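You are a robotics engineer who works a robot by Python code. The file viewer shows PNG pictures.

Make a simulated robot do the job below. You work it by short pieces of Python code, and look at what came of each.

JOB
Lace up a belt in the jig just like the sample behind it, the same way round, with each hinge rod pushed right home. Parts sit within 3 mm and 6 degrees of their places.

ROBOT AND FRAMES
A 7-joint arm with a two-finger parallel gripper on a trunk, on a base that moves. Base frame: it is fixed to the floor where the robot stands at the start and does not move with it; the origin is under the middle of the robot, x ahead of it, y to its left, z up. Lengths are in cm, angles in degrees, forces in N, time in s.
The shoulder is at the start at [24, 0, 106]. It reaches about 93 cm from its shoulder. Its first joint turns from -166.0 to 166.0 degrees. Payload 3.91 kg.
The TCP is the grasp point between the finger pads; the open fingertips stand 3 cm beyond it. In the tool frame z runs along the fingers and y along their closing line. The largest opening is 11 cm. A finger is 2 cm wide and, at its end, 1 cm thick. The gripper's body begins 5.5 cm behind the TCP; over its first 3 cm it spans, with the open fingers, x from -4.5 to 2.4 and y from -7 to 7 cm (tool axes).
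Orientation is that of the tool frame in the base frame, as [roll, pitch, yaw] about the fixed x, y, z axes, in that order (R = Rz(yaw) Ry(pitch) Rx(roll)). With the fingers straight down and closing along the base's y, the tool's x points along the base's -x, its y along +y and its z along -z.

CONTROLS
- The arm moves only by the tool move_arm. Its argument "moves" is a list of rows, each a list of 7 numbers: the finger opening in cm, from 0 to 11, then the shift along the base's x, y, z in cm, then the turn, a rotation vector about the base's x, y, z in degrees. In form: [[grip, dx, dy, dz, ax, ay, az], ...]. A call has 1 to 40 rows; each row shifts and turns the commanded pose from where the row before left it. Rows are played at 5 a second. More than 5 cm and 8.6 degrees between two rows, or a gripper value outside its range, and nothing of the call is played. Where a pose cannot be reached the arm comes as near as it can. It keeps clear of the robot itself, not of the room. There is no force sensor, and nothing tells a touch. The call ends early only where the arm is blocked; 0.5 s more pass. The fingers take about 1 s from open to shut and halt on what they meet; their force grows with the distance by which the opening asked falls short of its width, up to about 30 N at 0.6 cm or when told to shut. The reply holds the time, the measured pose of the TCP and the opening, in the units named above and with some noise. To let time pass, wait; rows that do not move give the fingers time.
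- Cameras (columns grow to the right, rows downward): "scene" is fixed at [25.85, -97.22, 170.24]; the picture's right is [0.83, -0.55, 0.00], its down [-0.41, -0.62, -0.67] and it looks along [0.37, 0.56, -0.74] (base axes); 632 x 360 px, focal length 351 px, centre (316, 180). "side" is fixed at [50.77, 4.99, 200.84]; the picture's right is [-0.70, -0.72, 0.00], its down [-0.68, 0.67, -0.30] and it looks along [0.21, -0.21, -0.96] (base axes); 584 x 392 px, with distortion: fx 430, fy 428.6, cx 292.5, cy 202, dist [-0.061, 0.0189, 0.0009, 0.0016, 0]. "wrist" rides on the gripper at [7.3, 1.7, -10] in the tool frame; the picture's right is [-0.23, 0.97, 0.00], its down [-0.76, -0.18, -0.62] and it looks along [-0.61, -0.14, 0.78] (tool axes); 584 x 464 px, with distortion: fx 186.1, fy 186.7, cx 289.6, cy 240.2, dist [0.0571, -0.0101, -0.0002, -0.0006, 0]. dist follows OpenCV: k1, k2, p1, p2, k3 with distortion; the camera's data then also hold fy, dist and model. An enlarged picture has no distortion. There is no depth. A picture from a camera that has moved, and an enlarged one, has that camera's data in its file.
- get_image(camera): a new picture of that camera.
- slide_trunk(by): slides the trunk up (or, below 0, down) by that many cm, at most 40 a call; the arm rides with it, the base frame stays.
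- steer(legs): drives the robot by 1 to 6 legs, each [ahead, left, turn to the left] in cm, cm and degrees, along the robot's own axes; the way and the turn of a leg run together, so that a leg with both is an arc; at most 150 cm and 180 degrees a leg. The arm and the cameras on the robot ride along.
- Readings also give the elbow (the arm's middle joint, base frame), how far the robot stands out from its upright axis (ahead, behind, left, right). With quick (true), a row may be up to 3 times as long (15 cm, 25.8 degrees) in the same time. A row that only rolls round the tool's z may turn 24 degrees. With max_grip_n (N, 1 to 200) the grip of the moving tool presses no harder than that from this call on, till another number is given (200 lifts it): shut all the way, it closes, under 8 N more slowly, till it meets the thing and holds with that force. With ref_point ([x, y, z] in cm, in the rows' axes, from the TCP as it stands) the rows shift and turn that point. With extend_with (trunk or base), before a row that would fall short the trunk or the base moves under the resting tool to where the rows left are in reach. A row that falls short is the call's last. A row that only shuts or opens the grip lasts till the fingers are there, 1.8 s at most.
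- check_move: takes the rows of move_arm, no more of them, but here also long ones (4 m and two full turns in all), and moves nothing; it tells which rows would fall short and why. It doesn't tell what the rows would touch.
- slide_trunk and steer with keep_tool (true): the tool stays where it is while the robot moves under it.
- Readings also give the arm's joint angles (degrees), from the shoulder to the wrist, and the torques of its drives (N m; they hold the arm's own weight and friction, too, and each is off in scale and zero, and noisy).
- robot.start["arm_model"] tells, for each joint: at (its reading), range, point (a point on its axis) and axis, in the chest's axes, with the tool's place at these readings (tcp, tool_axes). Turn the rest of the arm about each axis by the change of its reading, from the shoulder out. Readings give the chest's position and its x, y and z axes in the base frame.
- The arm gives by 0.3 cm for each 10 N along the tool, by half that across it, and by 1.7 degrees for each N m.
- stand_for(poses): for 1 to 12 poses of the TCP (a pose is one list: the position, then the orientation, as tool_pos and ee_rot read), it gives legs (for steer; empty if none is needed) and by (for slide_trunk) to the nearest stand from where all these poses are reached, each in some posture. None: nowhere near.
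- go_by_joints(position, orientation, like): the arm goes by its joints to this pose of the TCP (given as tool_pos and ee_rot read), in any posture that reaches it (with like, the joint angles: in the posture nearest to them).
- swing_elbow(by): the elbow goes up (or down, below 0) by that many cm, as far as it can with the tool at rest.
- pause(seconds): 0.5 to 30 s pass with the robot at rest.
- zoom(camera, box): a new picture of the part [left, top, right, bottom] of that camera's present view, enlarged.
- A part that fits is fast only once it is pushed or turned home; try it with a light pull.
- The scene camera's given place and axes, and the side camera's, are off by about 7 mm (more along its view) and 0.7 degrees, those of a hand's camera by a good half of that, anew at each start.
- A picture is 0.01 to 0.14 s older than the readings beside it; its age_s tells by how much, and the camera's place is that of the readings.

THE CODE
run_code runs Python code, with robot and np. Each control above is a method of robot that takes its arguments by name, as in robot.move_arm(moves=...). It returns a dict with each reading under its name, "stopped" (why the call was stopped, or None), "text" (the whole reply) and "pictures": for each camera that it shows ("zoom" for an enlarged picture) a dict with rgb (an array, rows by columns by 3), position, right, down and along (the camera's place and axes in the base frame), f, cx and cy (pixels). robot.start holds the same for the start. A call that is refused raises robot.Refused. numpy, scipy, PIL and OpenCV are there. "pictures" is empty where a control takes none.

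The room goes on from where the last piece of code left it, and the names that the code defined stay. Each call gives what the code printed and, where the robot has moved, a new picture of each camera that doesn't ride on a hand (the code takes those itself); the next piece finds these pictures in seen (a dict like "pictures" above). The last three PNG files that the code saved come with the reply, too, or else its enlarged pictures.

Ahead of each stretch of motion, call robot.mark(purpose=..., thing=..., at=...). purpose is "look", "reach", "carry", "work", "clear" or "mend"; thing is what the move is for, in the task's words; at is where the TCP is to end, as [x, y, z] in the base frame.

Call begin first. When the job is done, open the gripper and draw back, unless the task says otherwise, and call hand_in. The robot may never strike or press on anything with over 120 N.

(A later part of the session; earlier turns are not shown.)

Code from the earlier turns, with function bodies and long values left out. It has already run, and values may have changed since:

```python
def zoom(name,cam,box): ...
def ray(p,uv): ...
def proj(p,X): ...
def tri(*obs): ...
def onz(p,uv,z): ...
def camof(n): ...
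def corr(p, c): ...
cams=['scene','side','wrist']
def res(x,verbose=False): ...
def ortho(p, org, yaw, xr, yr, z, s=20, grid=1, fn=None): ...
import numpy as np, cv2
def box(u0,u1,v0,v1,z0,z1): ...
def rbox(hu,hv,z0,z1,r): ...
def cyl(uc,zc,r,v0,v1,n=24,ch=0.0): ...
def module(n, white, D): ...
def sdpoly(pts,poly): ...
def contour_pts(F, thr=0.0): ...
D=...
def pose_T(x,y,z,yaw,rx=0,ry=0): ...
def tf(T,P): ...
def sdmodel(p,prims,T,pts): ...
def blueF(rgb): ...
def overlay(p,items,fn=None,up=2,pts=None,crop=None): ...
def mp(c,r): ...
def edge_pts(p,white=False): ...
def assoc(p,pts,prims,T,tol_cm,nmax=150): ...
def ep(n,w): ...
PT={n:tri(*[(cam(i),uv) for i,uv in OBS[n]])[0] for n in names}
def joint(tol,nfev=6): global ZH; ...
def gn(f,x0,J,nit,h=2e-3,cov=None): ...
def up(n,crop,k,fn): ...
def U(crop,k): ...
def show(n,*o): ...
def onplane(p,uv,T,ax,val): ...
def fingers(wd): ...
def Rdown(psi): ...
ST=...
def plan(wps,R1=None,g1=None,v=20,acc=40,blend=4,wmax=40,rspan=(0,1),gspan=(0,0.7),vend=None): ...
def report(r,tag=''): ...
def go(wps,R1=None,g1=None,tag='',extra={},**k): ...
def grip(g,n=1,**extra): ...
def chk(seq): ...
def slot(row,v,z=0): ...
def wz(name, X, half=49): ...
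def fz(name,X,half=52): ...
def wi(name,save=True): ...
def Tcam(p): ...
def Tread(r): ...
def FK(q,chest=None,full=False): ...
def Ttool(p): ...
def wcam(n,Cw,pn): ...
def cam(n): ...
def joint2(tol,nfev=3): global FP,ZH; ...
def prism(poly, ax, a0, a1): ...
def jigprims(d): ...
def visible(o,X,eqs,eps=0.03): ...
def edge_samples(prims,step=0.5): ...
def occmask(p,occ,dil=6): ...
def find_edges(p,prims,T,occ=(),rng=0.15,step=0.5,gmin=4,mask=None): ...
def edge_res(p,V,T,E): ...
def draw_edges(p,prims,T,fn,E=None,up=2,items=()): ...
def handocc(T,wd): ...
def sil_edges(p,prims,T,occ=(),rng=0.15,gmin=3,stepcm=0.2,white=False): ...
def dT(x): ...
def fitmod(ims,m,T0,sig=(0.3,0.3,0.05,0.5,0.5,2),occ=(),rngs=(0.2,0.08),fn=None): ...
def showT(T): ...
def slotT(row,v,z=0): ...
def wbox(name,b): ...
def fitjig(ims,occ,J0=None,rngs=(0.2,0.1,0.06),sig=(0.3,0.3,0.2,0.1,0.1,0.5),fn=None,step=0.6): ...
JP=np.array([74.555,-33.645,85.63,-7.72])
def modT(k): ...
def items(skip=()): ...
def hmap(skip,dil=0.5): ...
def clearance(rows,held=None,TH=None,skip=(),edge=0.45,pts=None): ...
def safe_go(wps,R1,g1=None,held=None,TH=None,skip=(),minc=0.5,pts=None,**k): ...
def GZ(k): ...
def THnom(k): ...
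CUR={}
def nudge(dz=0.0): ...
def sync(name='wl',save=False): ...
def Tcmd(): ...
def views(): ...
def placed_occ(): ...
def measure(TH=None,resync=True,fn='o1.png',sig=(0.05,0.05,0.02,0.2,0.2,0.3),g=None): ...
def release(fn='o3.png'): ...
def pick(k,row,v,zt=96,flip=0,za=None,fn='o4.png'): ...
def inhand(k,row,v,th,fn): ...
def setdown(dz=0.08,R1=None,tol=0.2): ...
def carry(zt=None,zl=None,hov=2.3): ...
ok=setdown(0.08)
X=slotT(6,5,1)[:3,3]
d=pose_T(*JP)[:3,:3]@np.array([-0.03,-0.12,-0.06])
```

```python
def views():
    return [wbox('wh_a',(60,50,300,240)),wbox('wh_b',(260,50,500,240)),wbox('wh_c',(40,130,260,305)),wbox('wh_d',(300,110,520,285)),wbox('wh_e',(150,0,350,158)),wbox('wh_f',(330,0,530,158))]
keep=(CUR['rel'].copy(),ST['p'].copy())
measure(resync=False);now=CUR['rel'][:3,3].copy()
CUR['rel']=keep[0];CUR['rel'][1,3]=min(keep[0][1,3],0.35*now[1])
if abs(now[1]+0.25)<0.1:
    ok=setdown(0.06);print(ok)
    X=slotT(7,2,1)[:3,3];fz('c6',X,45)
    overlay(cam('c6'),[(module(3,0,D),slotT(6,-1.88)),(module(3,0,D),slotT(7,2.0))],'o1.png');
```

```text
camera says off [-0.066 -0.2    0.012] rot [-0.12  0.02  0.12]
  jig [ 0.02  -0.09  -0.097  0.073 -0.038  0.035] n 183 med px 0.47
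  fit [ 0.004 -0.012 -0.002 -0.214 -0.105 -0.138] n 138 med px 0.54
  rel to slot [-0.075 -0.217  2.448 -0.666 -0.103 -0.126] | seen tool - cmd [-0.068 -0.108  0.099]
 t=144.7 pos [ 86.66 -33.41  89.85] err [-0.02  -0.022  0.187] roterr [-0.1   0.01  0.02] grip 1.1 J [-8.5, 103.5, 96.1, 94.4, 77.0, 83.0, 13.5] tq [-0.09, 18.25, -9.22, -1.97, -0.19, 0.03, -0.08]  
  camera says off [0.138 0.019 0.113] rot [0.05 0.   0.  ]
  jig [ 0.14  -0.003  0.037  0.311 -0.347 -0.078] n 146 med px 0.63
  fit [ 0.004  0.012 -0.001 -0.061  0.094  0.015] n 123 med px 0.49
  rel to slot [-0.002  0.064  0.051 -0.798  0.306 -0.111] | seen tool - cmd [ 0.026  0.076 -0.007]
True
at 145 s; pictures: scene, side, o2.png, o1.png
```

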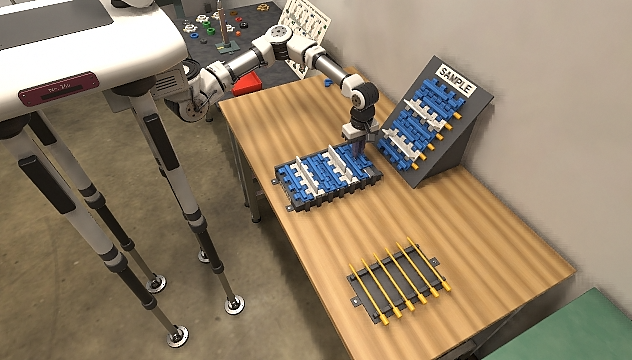

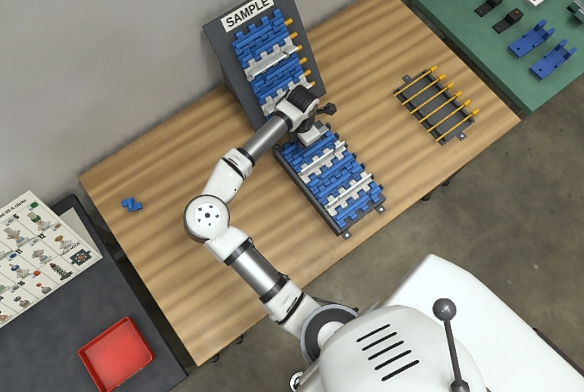

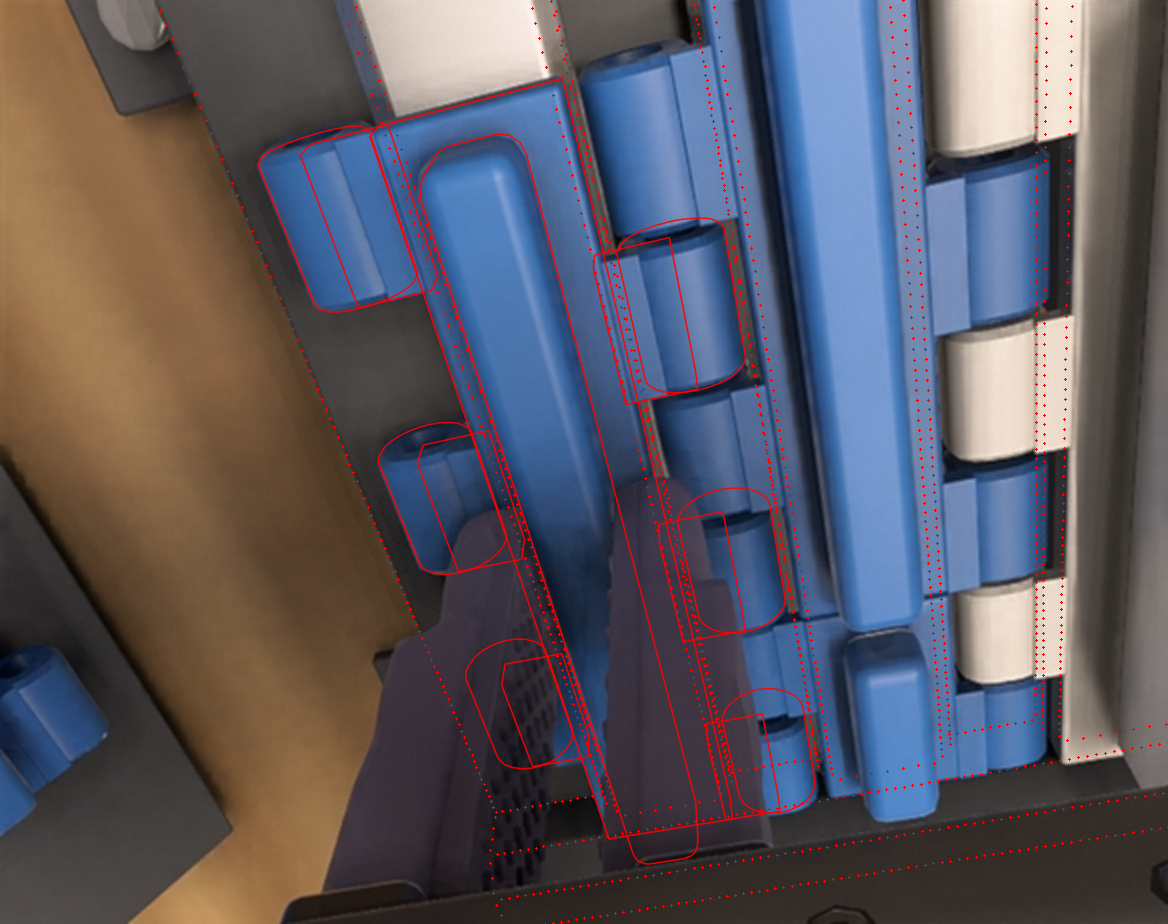

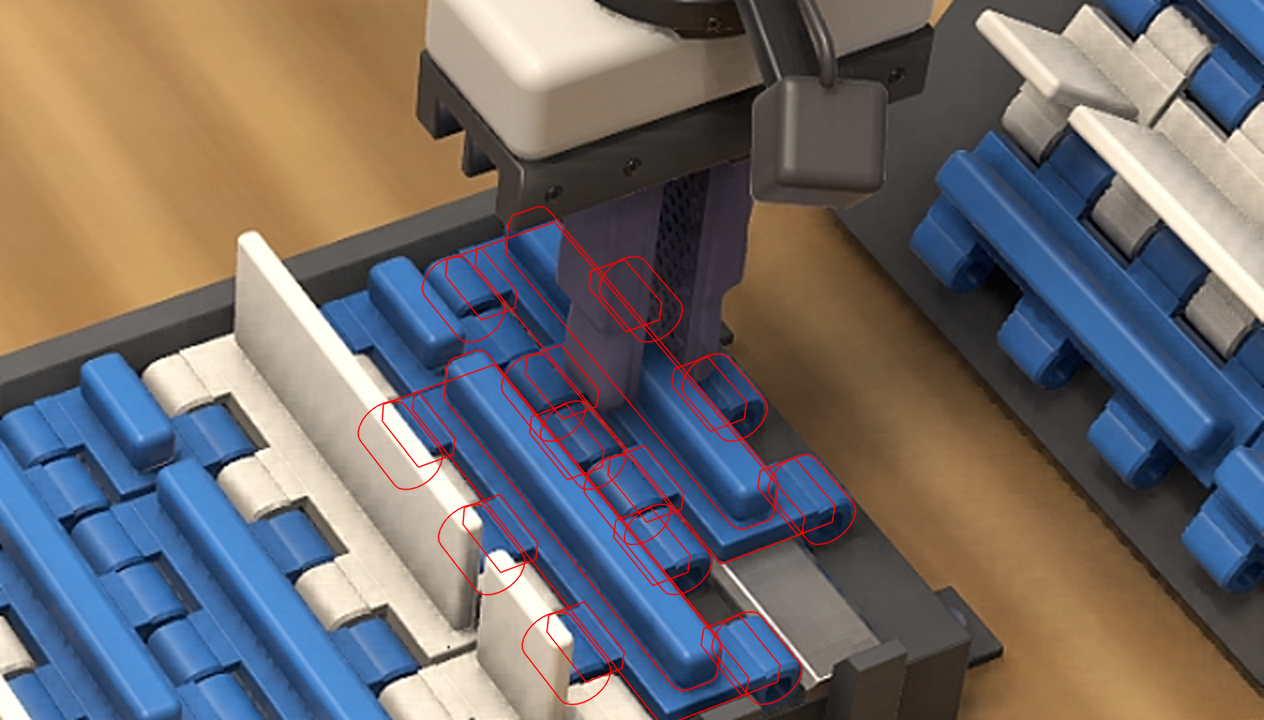

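```python
release()
ST['p']=ST['p']+[0.03,0.06,0.0]
pick('S4',7,-5.93,zt=96.5,fn='o2.png')
carry(zt=97.5,zl=94.5,hov=2.3)
```

```text
grip t=145.5 pos [ 86.65 -33.42  89.84] err [-0.03  -0.032  0.177] roterr [-0.1   0.01  0.02] grip 2.37 J [-8.5, 103.5, 96.1, 94.4, 77.0, 83.0, 13.5] tq [-0.09, 18.7, -9.13, -2.3, -0.02, -0.08, -0.07]  
  camera says off [0.123 0.017 0.113] rot [ 0.04 -0.01 -0.01]
  jig [ 0.133 -0.006  0.05   0.319 -0.384 -0.074] n 144 med px 0.64
  fit [ 0.032  0.016 -0.123  0.179 -0.204  0.04 ] n 103 med px 0.40
  rel to slot [ 0.023  0.076 -0.093 -0.633  0.118 -0.089] | seen tool - cmd [ 0.021  0.076 -0.028]
  clearance (3.63, array([108. ,  12.6,  91.2])) rows 19
 t=149.7 pos [108.09  13.22  86.56] err [-0.206 -0.021 -0.067] roterr [-0.04  0.13 -0.07] grip 2.37 J [-42.0, 98.7, 102.2, 62.7, 76.4, 83.5, 7.9] tq [-0.5, 23.37, -8.01, -1.88, 0.02, -0.17, -0.14]  
grip t=150.5 pos [108.14  13.2   86.58] err [-0.156 -0.041 -0.047] roterr [-0.04  0.13 -0.07] grip 1.11 J [-41.9, 98.7, 102.2, 62.5, 76.4, 83.5, 8.0] tq [-0.32, 23.55, -8.06, -2.14, -0.04, -0.03, -0.11]  
  camera says off [-0.085  0.033 -0.114] rot [-0.17  0.27 -0.01]
  fit [ 0.031 -0.061  0.021  0.019  0.01  -0.074] n 47 med px 0.25
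  in hand [ 0.031 -0.061  0.021  0.019  0.01  -0.074]
  clearance (3.52, array([ 85.9, -40.5,  95.6])) rows 20
 t=154.9 pos [ 85.74 -41.35  91.66] err [ 0.113 -0.281 -0.169] roterr [-0.13 -0.18  0.02] grip 1.11 J [3.8, 103.5, 95.9, 82.8, 75.9, 85.9, 12.4] tq [-0.66, 20.38, -8.88, -1.79, 0.0, -0.1, -0.06]  
  camera says off [ 0.043 -0.043 -0.196] rot [-0.08 -0.06 -0.01]
  jig [ 0.076  0.088 -0.064 -0.054 -0.048 -0.102] n 517 med px 0.33
  fit [-0.004 -0.005  0.007 -0.024 -0.024 -0.05 ] n 50 med px 0.44
  rel to slot [-0.015 -0.115  2.159 -0.022 -0.033 -0.032] | seen tool - cmd [-0.026 -0.106 -0.148]
  expected [-0.007 -0.039  2.263]
at 155 s; pictures: scene, side, o3.png, o2.png, o1.png
```

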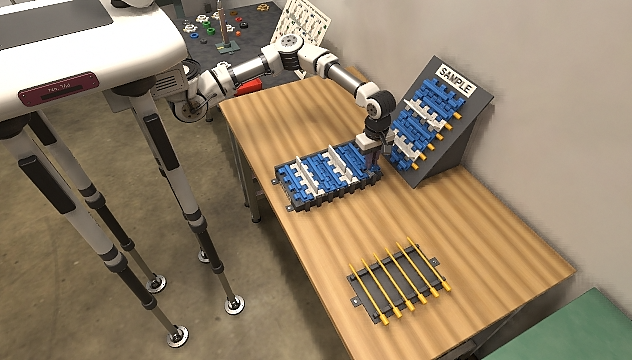

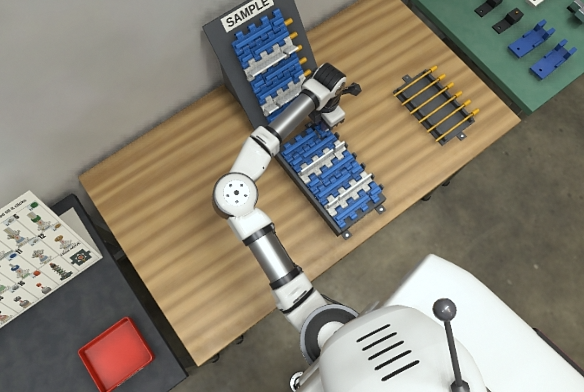

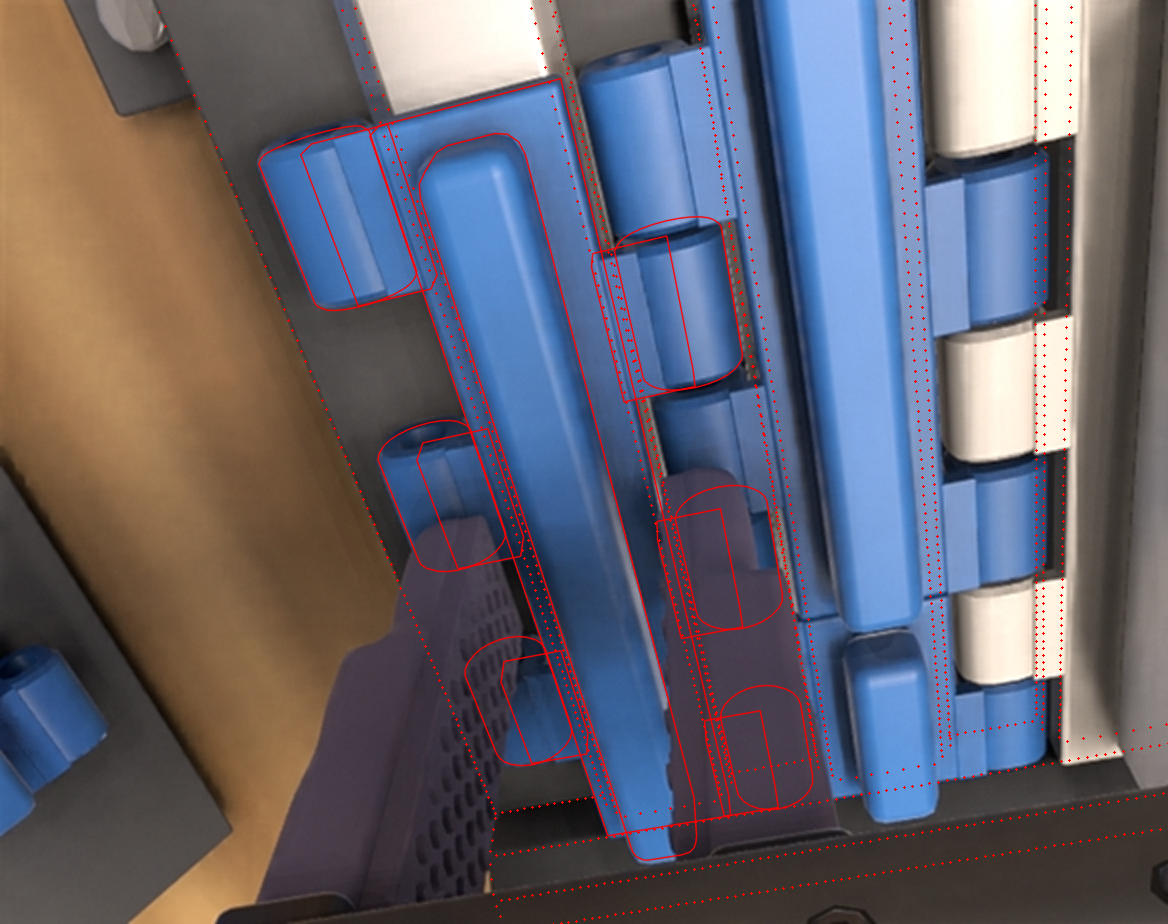

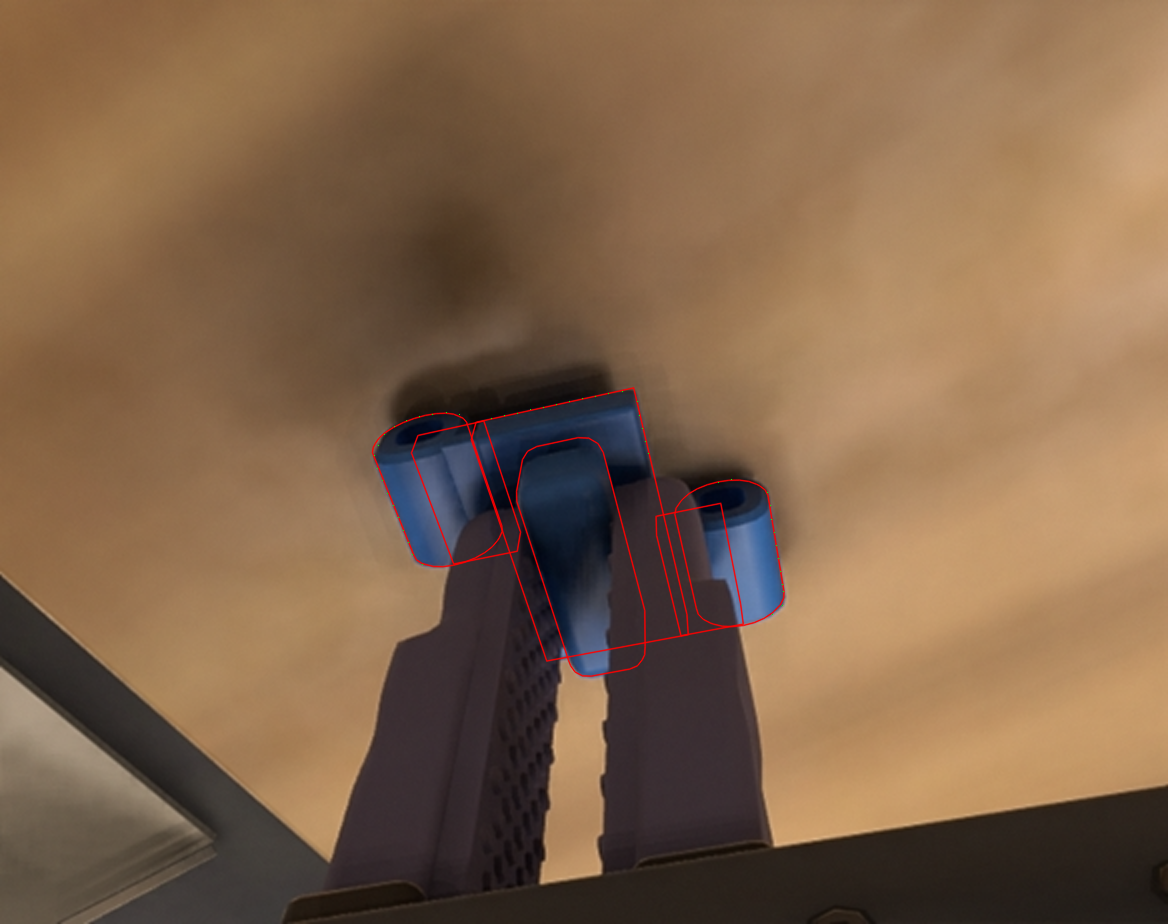

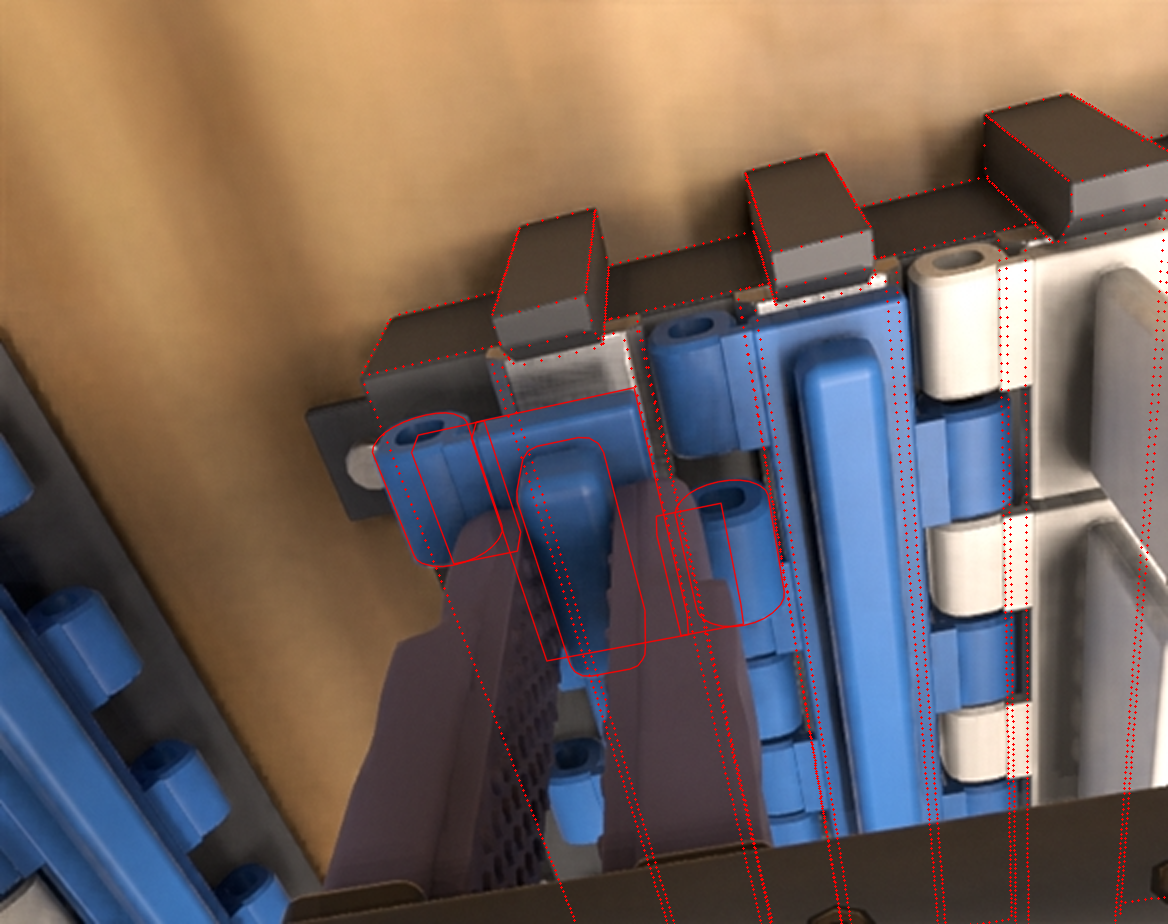

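```python
ok=setdown(0.1);print(ok)
if ok: release()
X=slotT(7,-5,1)[:3,3];fz('c6',X,40)
overlay(cam('c6'),[(module(3,0,D),slotT(6,-1.88)),(module(1,0,D),slotT(7,-5.93))],'o1.png');
```

```text
t=156.1 pos [ 85.58 -41.17  89.87] err [-0.051 -0.107  0.249] roterr [-0.14 -0.28  0.02] grip 1.11 J [3.8, 102.2, 97.1, 83.6, 77.2, 84.3, 11.9] tq [0.12, 16.28, -6.44, -0.47, -0.59, 0.25, -0.05]  
  camera says off [-0.023 -0.166  0.241] rot [-0.08 -0.25  0.04]
  jig [ 0.096 -0.069 -0.011  0.05  -0.081 -0.051] n 499 med px 0.40
  fit [ 0.006 -0.     0.006  0.01   0.014 -0.029] n 35 med px 0.33
  rel to slot [-0.068 -0.09   0.347 -0.087 -0.178 -0.063] | seen tool - cmd [-0.095 -0.073  0.24 ]
False
at 156 s; pictures: scene, side, o2.png, o1.png
```

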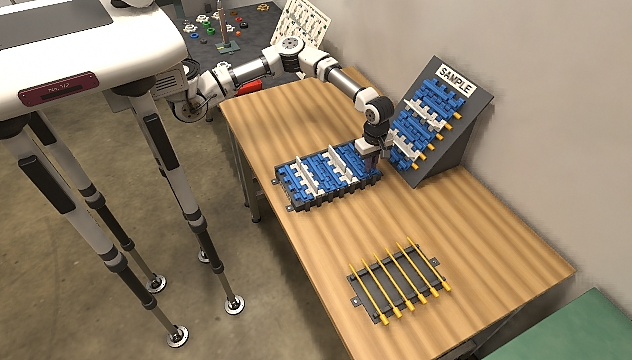

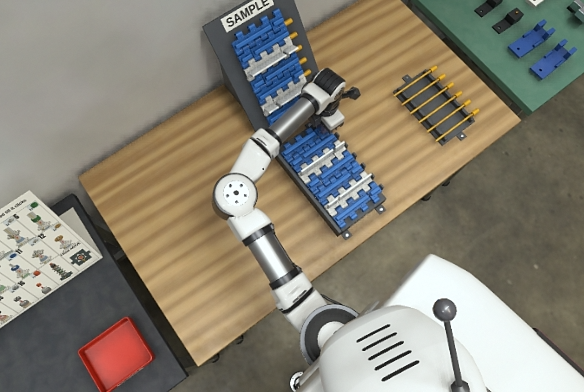

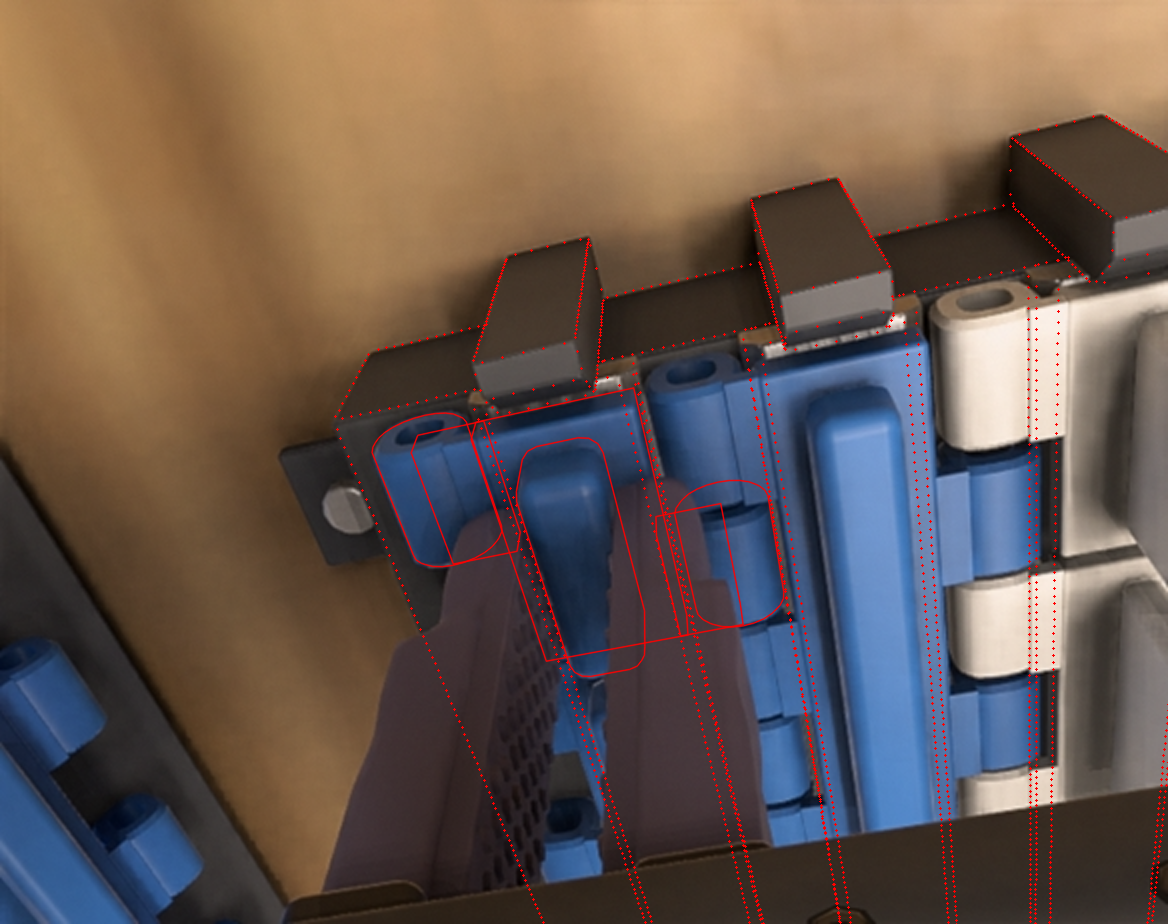

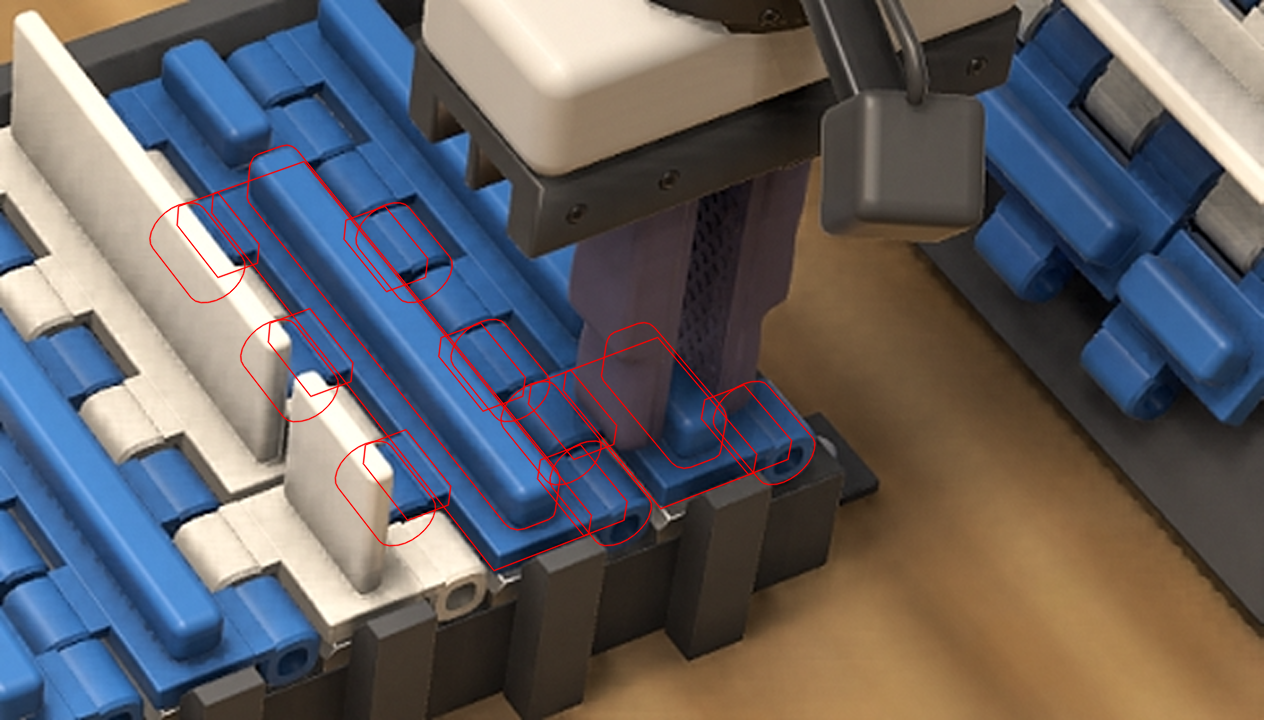

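```python
d=pose_T(*JP)[:3,:3]@np.array([0.12,0.09,0.0]);go([ST['p']+d],v=2,acc=5)
measure(CUR['TH2'],False,'o2.png',sig=(0.02,0.02,0.02,0.2,0.2,0.1))
fz('c6',X,40)
overlay(cam('c6'),[(module(3,0,D),slotT(6,-1.88)),(module(1,0,D),slotT(7,-5.93))],'o1.png');
```

```text
t=156.7 pos [ 85.62 -41.14  89.46] err [-0.142 -0.15  -0.161] roterr [-0.11 -0.09  0.02] grip 1.11 J [3.7, 102.1, 97.2, 83.5, 77.2, 84.3, 12.1] tq [-0.33, 20.1, -9.04, -1.34, -0.13, -0.05, -0.14]  
  camera says off [-0.055 -0.109 -0.005] rot [-0.07 -0.12  0.03]
  jig [ 0.111 -0.017 -0.031 -0.077 -0.171 -0.032] n 455 med px 0.38
  fit [-0.     0.001  0.005  0.006  0.012 -0.01 ] n 35 med px 0.31
  rel to slot [-0.015 -0.004  0.095  0.032  0.05  -0.097] | seen tool - cmd [-0.148 -0.078 -0.017]
at 157 s; pictures: scene, side, o2.png, o1.png
```

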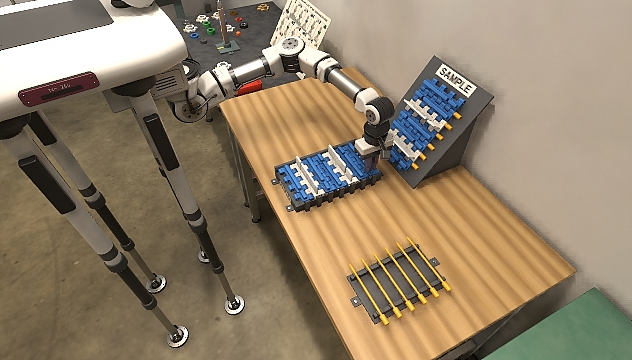

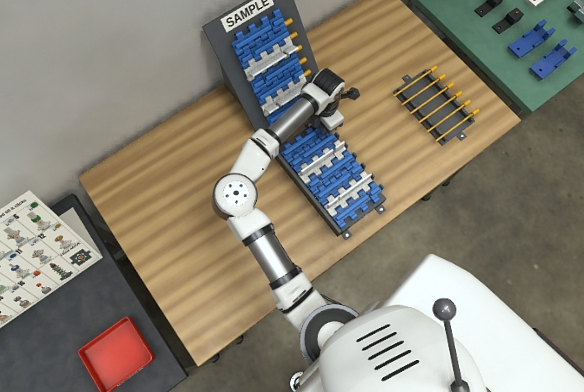

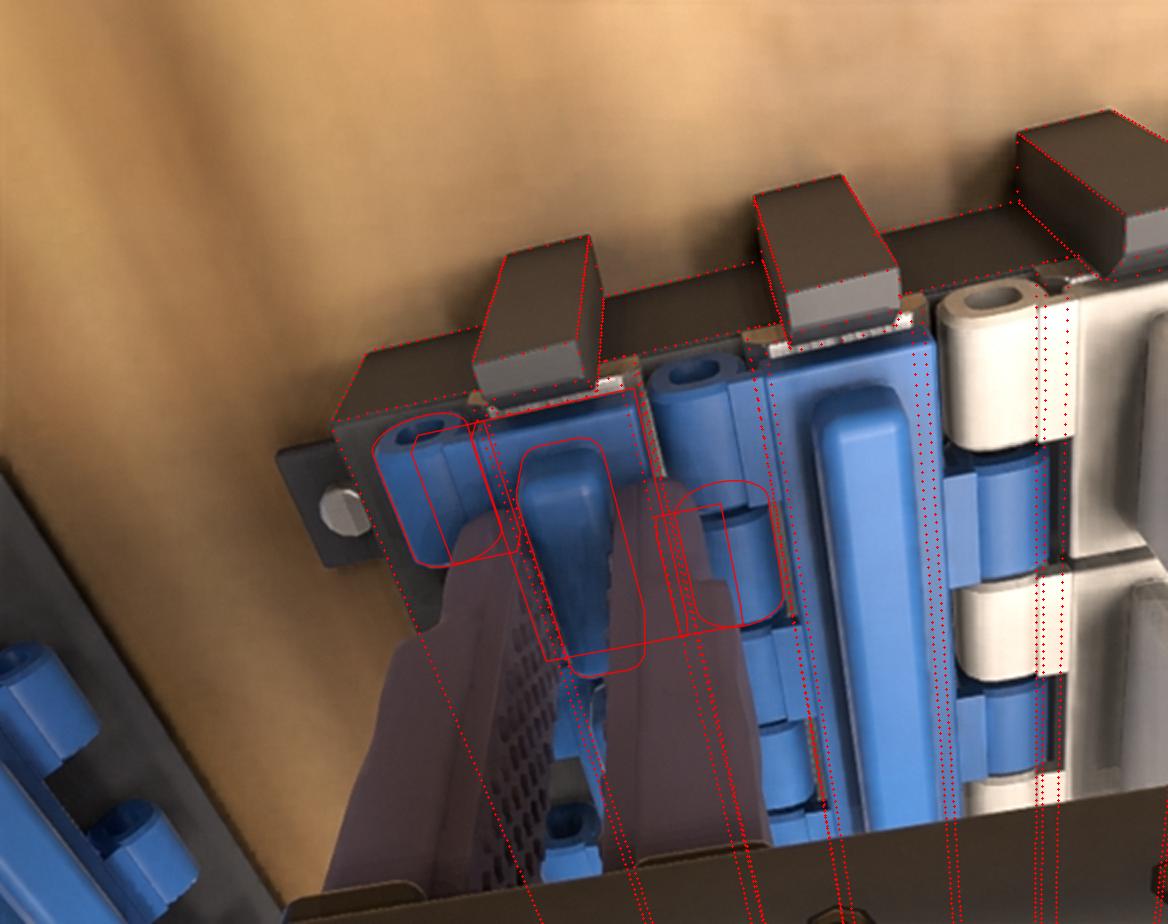

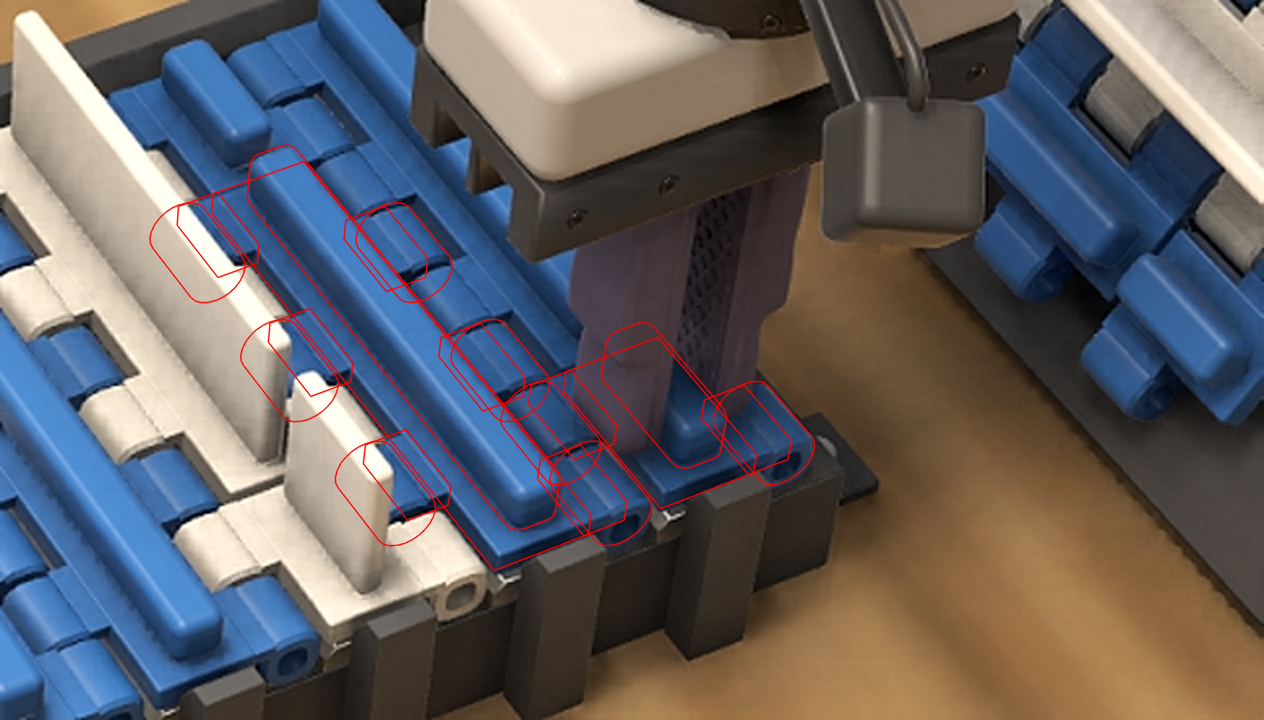

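```python
release(None)
for i,X in enumerate([(60,-72,84.4),(67.5,-73,84.4),(75,-74,84.4)]):
    fz('c_r%d'%i,np.array(X)+[1,0,0],62);fz('s_r%d'%i,np.array(X)+[1,0,0],52)
RD=dict(r=0.3,L=15.7,tl=0.9,tr=0.1,hr=0.65,hl=2.4,ch=0.08)
def cylv(r0,v0,r1,v1,n=20):
    a=np.arange(n)*2*np.pi/n
    return np.vstack([np.stack([r*np.cos(a),np.full(n,v),r*np.sin(a)],1) for r,v in((r0,v0),(r1,v1))])
def rod(d):
    # origin at the head's shoulder; shaft along +v
    return [np.vstack([cylv(d['r'],0,d['r'],d['L']-d['tl']),cylv(d['tr'],d['L'],d['tr'],d['L'])]),np.vstack([cylv(d['hr']-d['ch'],0,d['hr'],-d['ch']),cylv(d['hr'],-d['hl']+d['ch'],d['hr']-d['ch'],-d['hl'])])]
RP=[]
for i in range(6):
    t=PT['tip%d'%i];RP.append(np.r_[t[:2]-15.7*np.array([-np.sin(np.radians(-7.7)),np.cos(np.radians(-7.7))]),84.45,-7.7])
print(np.array(RP))
rit=lambda:[(rod(RD),pose_T(*p)) for p in RP]
overlay(cam('c_r0'),rit(),'o1.png');overlay(cam('s_r1'),rit(),'o2.png');overlay(cam('w_rods'),rit(),'o3.png');
```

```text
grip t=157.5 pos [ 85.63 -41.13  89.47] err [-0.132 -0.14  -0.151] roterr [-0.1   0.01  0.02] grip 2.38 J [3.8, 102.0, 97.2, 83.2, 77.1, 84.4, 12.2] tq [-0.12, 20.62, -8.84, -1.98, 0.0, -0.08, -0.09]  
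  camera says off [-0.247 -0.136 -0.059] rot [-0.06  0.22  0.04]
  jig [-0.092 -0.089 -0.063 -0.142 -0.01  -0.029] n 505 med px 0.40
  fit [ 0.003 -0.009  0.004 -0.098  0.026 -0.091] n 31 med px 0.39
  rel to slot [-0.019  0.004  0.104 -0.032  0.261 -0.183] | seen tool - cmd [-0.141 -0.064 -0.012]
[[ 57.769 -79.134  84.45   -7.7  ]
 [ 61.535 -79.657  84.45   -7.7  ]
 [ 65.329 -80.238  84.45   -7.7  ]
 [ 69.073 -80.7    84.45   -7.7  ]
 [ 72.872 -81.206  84.45   -7.7  ]
 [ 76.617 -81.72   84.45   -7.7  ]]
at 158 s; pictures: scene, side, o1.png, o2.png, o3.png
```

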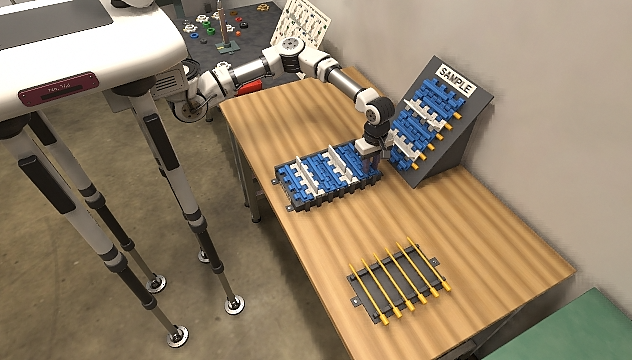

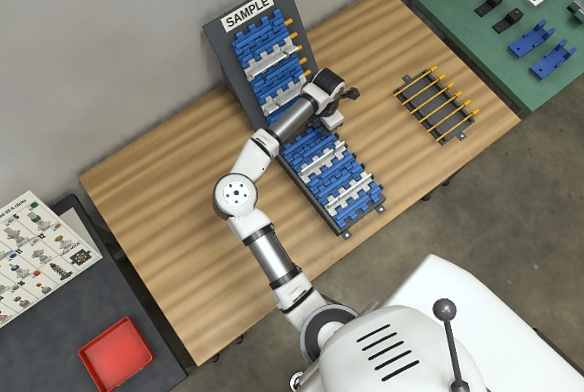

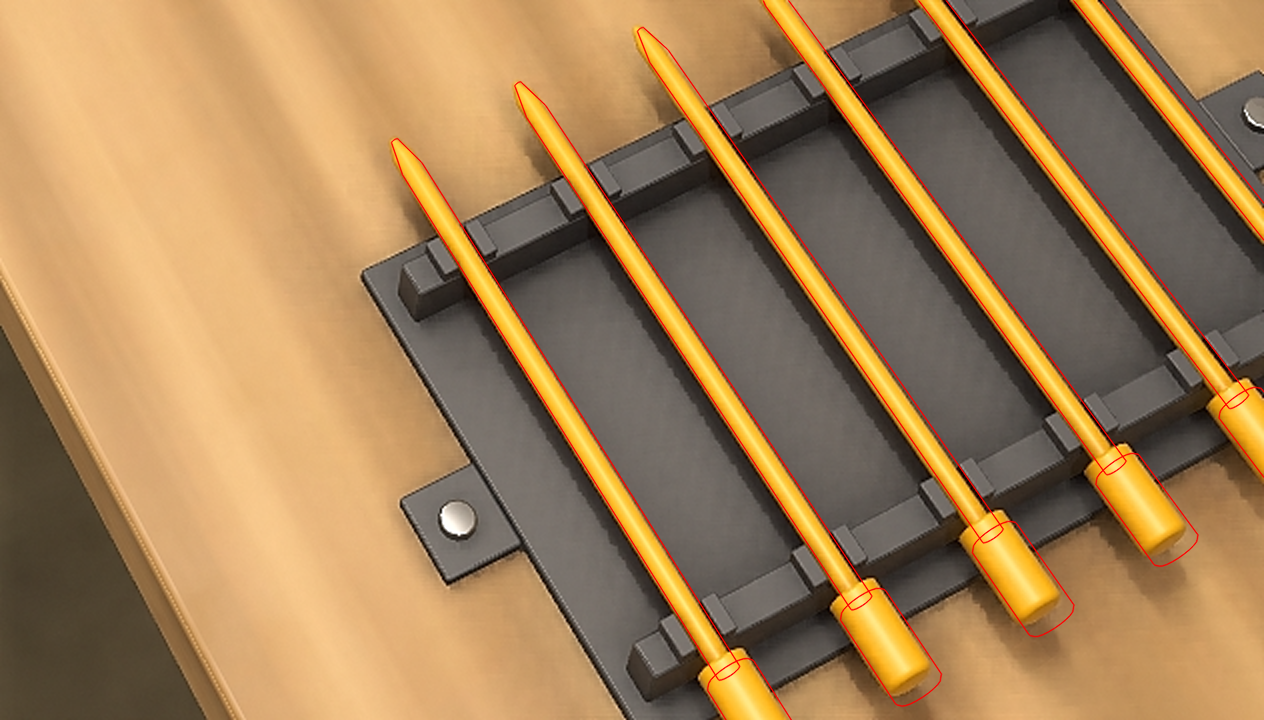

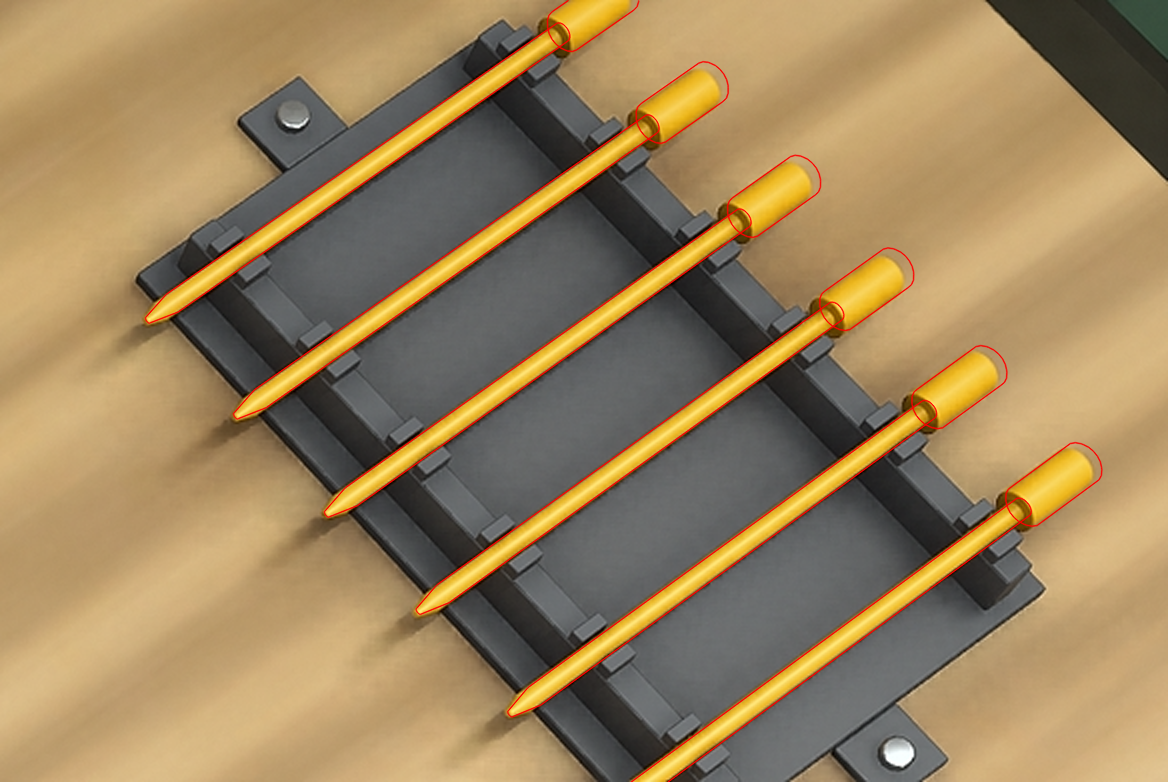

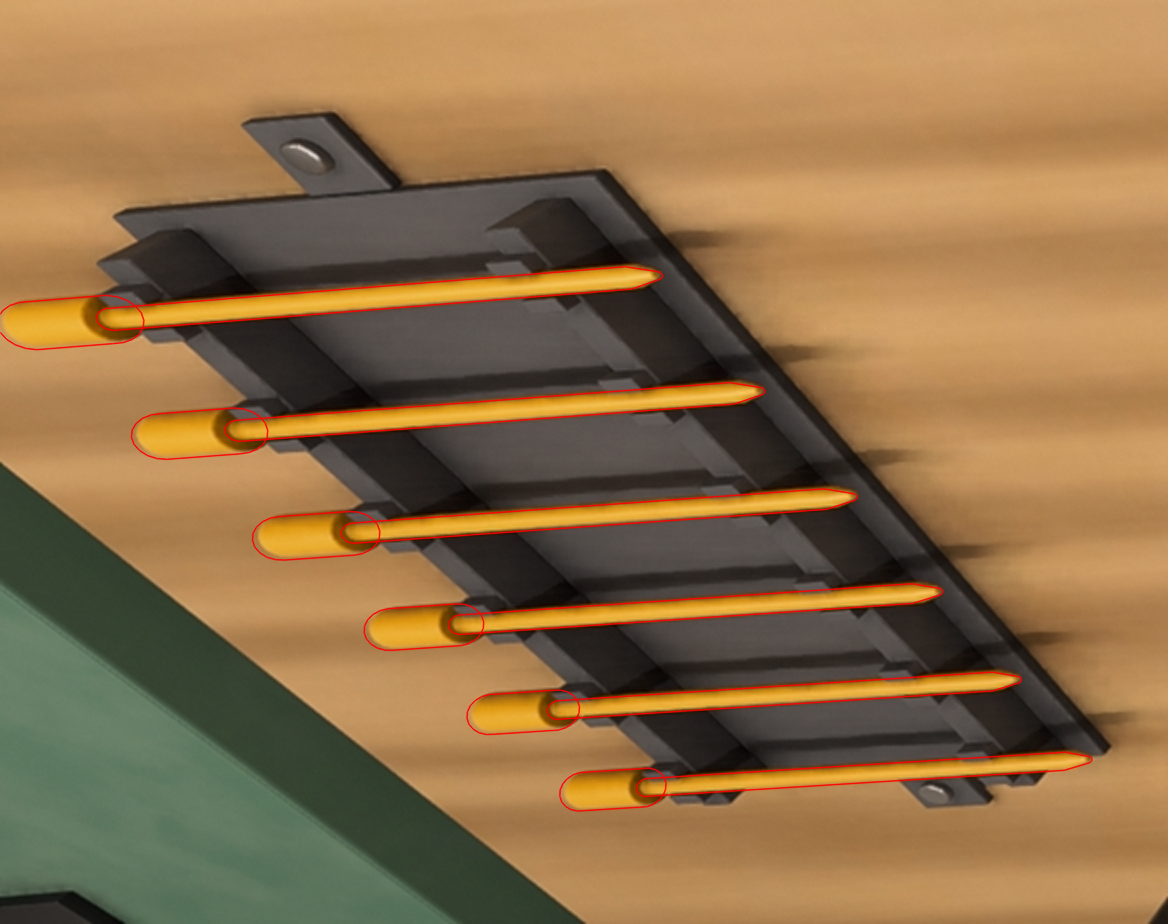

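```python
def rod_edges(p,prims,T,occ=(),rng=0.15,gmin=6,stepcm=0.25):
    q=dict(p);f=p['rgb'].astype(np.float32)
    S=(f[...,0]-f[...,2])/(f[...,0]+12)*200
    g=np.zeros_like(f);g[...,2]=S;q['rgb']=g
    E=sil_edges(q,prims,T,occ,rng,gmin,stepcm,white=True)
    if len(E):
        Dm=cv2.dilate(S,np.ones((7,7)));i=np.round(E).astype(int);i[:,0]=i[:,0].clip(0,S.shape[1]-1);i[:,1]=i[:,1].clip(0,S.shape[0]-1);E=E[Dm[i[:,1],i[:,0]]>135]
    return E
RD.update(hl=2.2,hr=0.62)
RI=['c_r0','c_r1','c_r2','s_r0','s_r1','s_r2','w_rods'];Rk=['r','L','tl','tr','hr','hl']
off=np.zeros(4);zr=84.45
for rng in(0.25,0.12):
    ob=[]
    for n in RI:
        for i in range(6):
            E=rod_edges(cam(n),rod(RD),pose_T(*RP[i]),rng=rng,stepcm=0.35)
            if len(E)>20:ob.append((n,i,E))
    x0=np.r_[[RD[k] for k in Rk],zr,off,np.concatenate([p[[0,1,3]] for p in RP])]
    def f(x,S=None):
        d=dict(RD);d.update(zip(Rk,x[:6]));pr=rod(d);r=[]
        cp={}
        for n in RI:
            q=cam(n);j=cams.index(camof(n))
            if j<2:q['cx']=q['cx']+x[7+2*j]*10;q['cy']=q['cy']+x[8+2*j]*10
            cp[n]=q
        for n,i,E in ob:
            a=x[11+3*i:14+3*i];r.append(sdmodel(cp[n],pr,pose_T(a[0],a[1],x[6],a[2]),E)/1.0)
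            if S is not None:S.append((len(E),list(range(11))+list(range(11+3*i,14+3*i))))
        r.append(x[7:11]/0.1)
        if S is not None:S.append((4,list(range(7,11))))
        return np.concatenate(r)
    S=[];r0=f(x0,S);J=np.zeros((len(r0),len(x0)),bool);a=0
    for n,c in S:J[a:a+n,c]=True;a+=n
    x=gn(f,x0,J,6);RD.update(zip(Rk,x[:6]));zr=x[6];off=x[7:11]
    RP=[np.array([x[11+3*i],x[12+3*i],zr,x[13+3*i]]) for i in range(6)]
print({k:round(float(v),3) for k,v in RD.items()},off*10,np.median(np.abs(f(x))));print(np.array(RP))
overlay(cam('s_r1'),rit(),'o1.png')
# sample: fit a rigid belt to its outline in both fixed cameras
LAY={1:((3,0,2),(1,0,-6)),2:((1,1,6),(3,1,-2)),3:((3,0,2),(1,0,-6)),4:((1,0,6),(3,0,-2)),5:((3,1,2),(1,1,-6)),6:((1,0,6),(3,0,-2)),7:((3,0,2),(1,0,-6))}
hs=[(347,66),(360,104),(376,141),(387,179),(399,213),(414,243)];hc=[(392,168),(367,198),(344,227),(319,255),(296,282),(275,308)]
HX=np.array([tri((cam('s_sample'),a),(cam('c_sample'),b))[0] for a,b in zip(hs,hc)]);print(HX)
```

```text
{'r': 0.359, 'L': 15.43, 'tl': 0.615, 'tr': 0.157, 'hr': 0.648, 'hl': 2.383, 'ch': 0.08} [ 1.154  1.88  -1.319 -1.227] 0.26757697009398385
[[ 57.719 -78.761  84.574  -7.741]
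 [ 61.485 -79.274  84.574  -7.713]
 [ 65.245 -79.781  84.574  -7.712]
 [ 69.005 -80.279  84.574  -7.707]
 [ 72.762 -80.771  84.574  -7.739]
 [ 76.519 -81.295  84.574  -7.725]]
[[108.866 -50.817 104.51 ]
 [106.73  -50.498 101.203]
 [104.333 -50.373  98.069]
 [102.128 -49.851  94.615]
 [ 99.892 -49.519  91.353]
 [ 97.457 -49.484  88.482]]
at 158 s; pictures: o1.png
```

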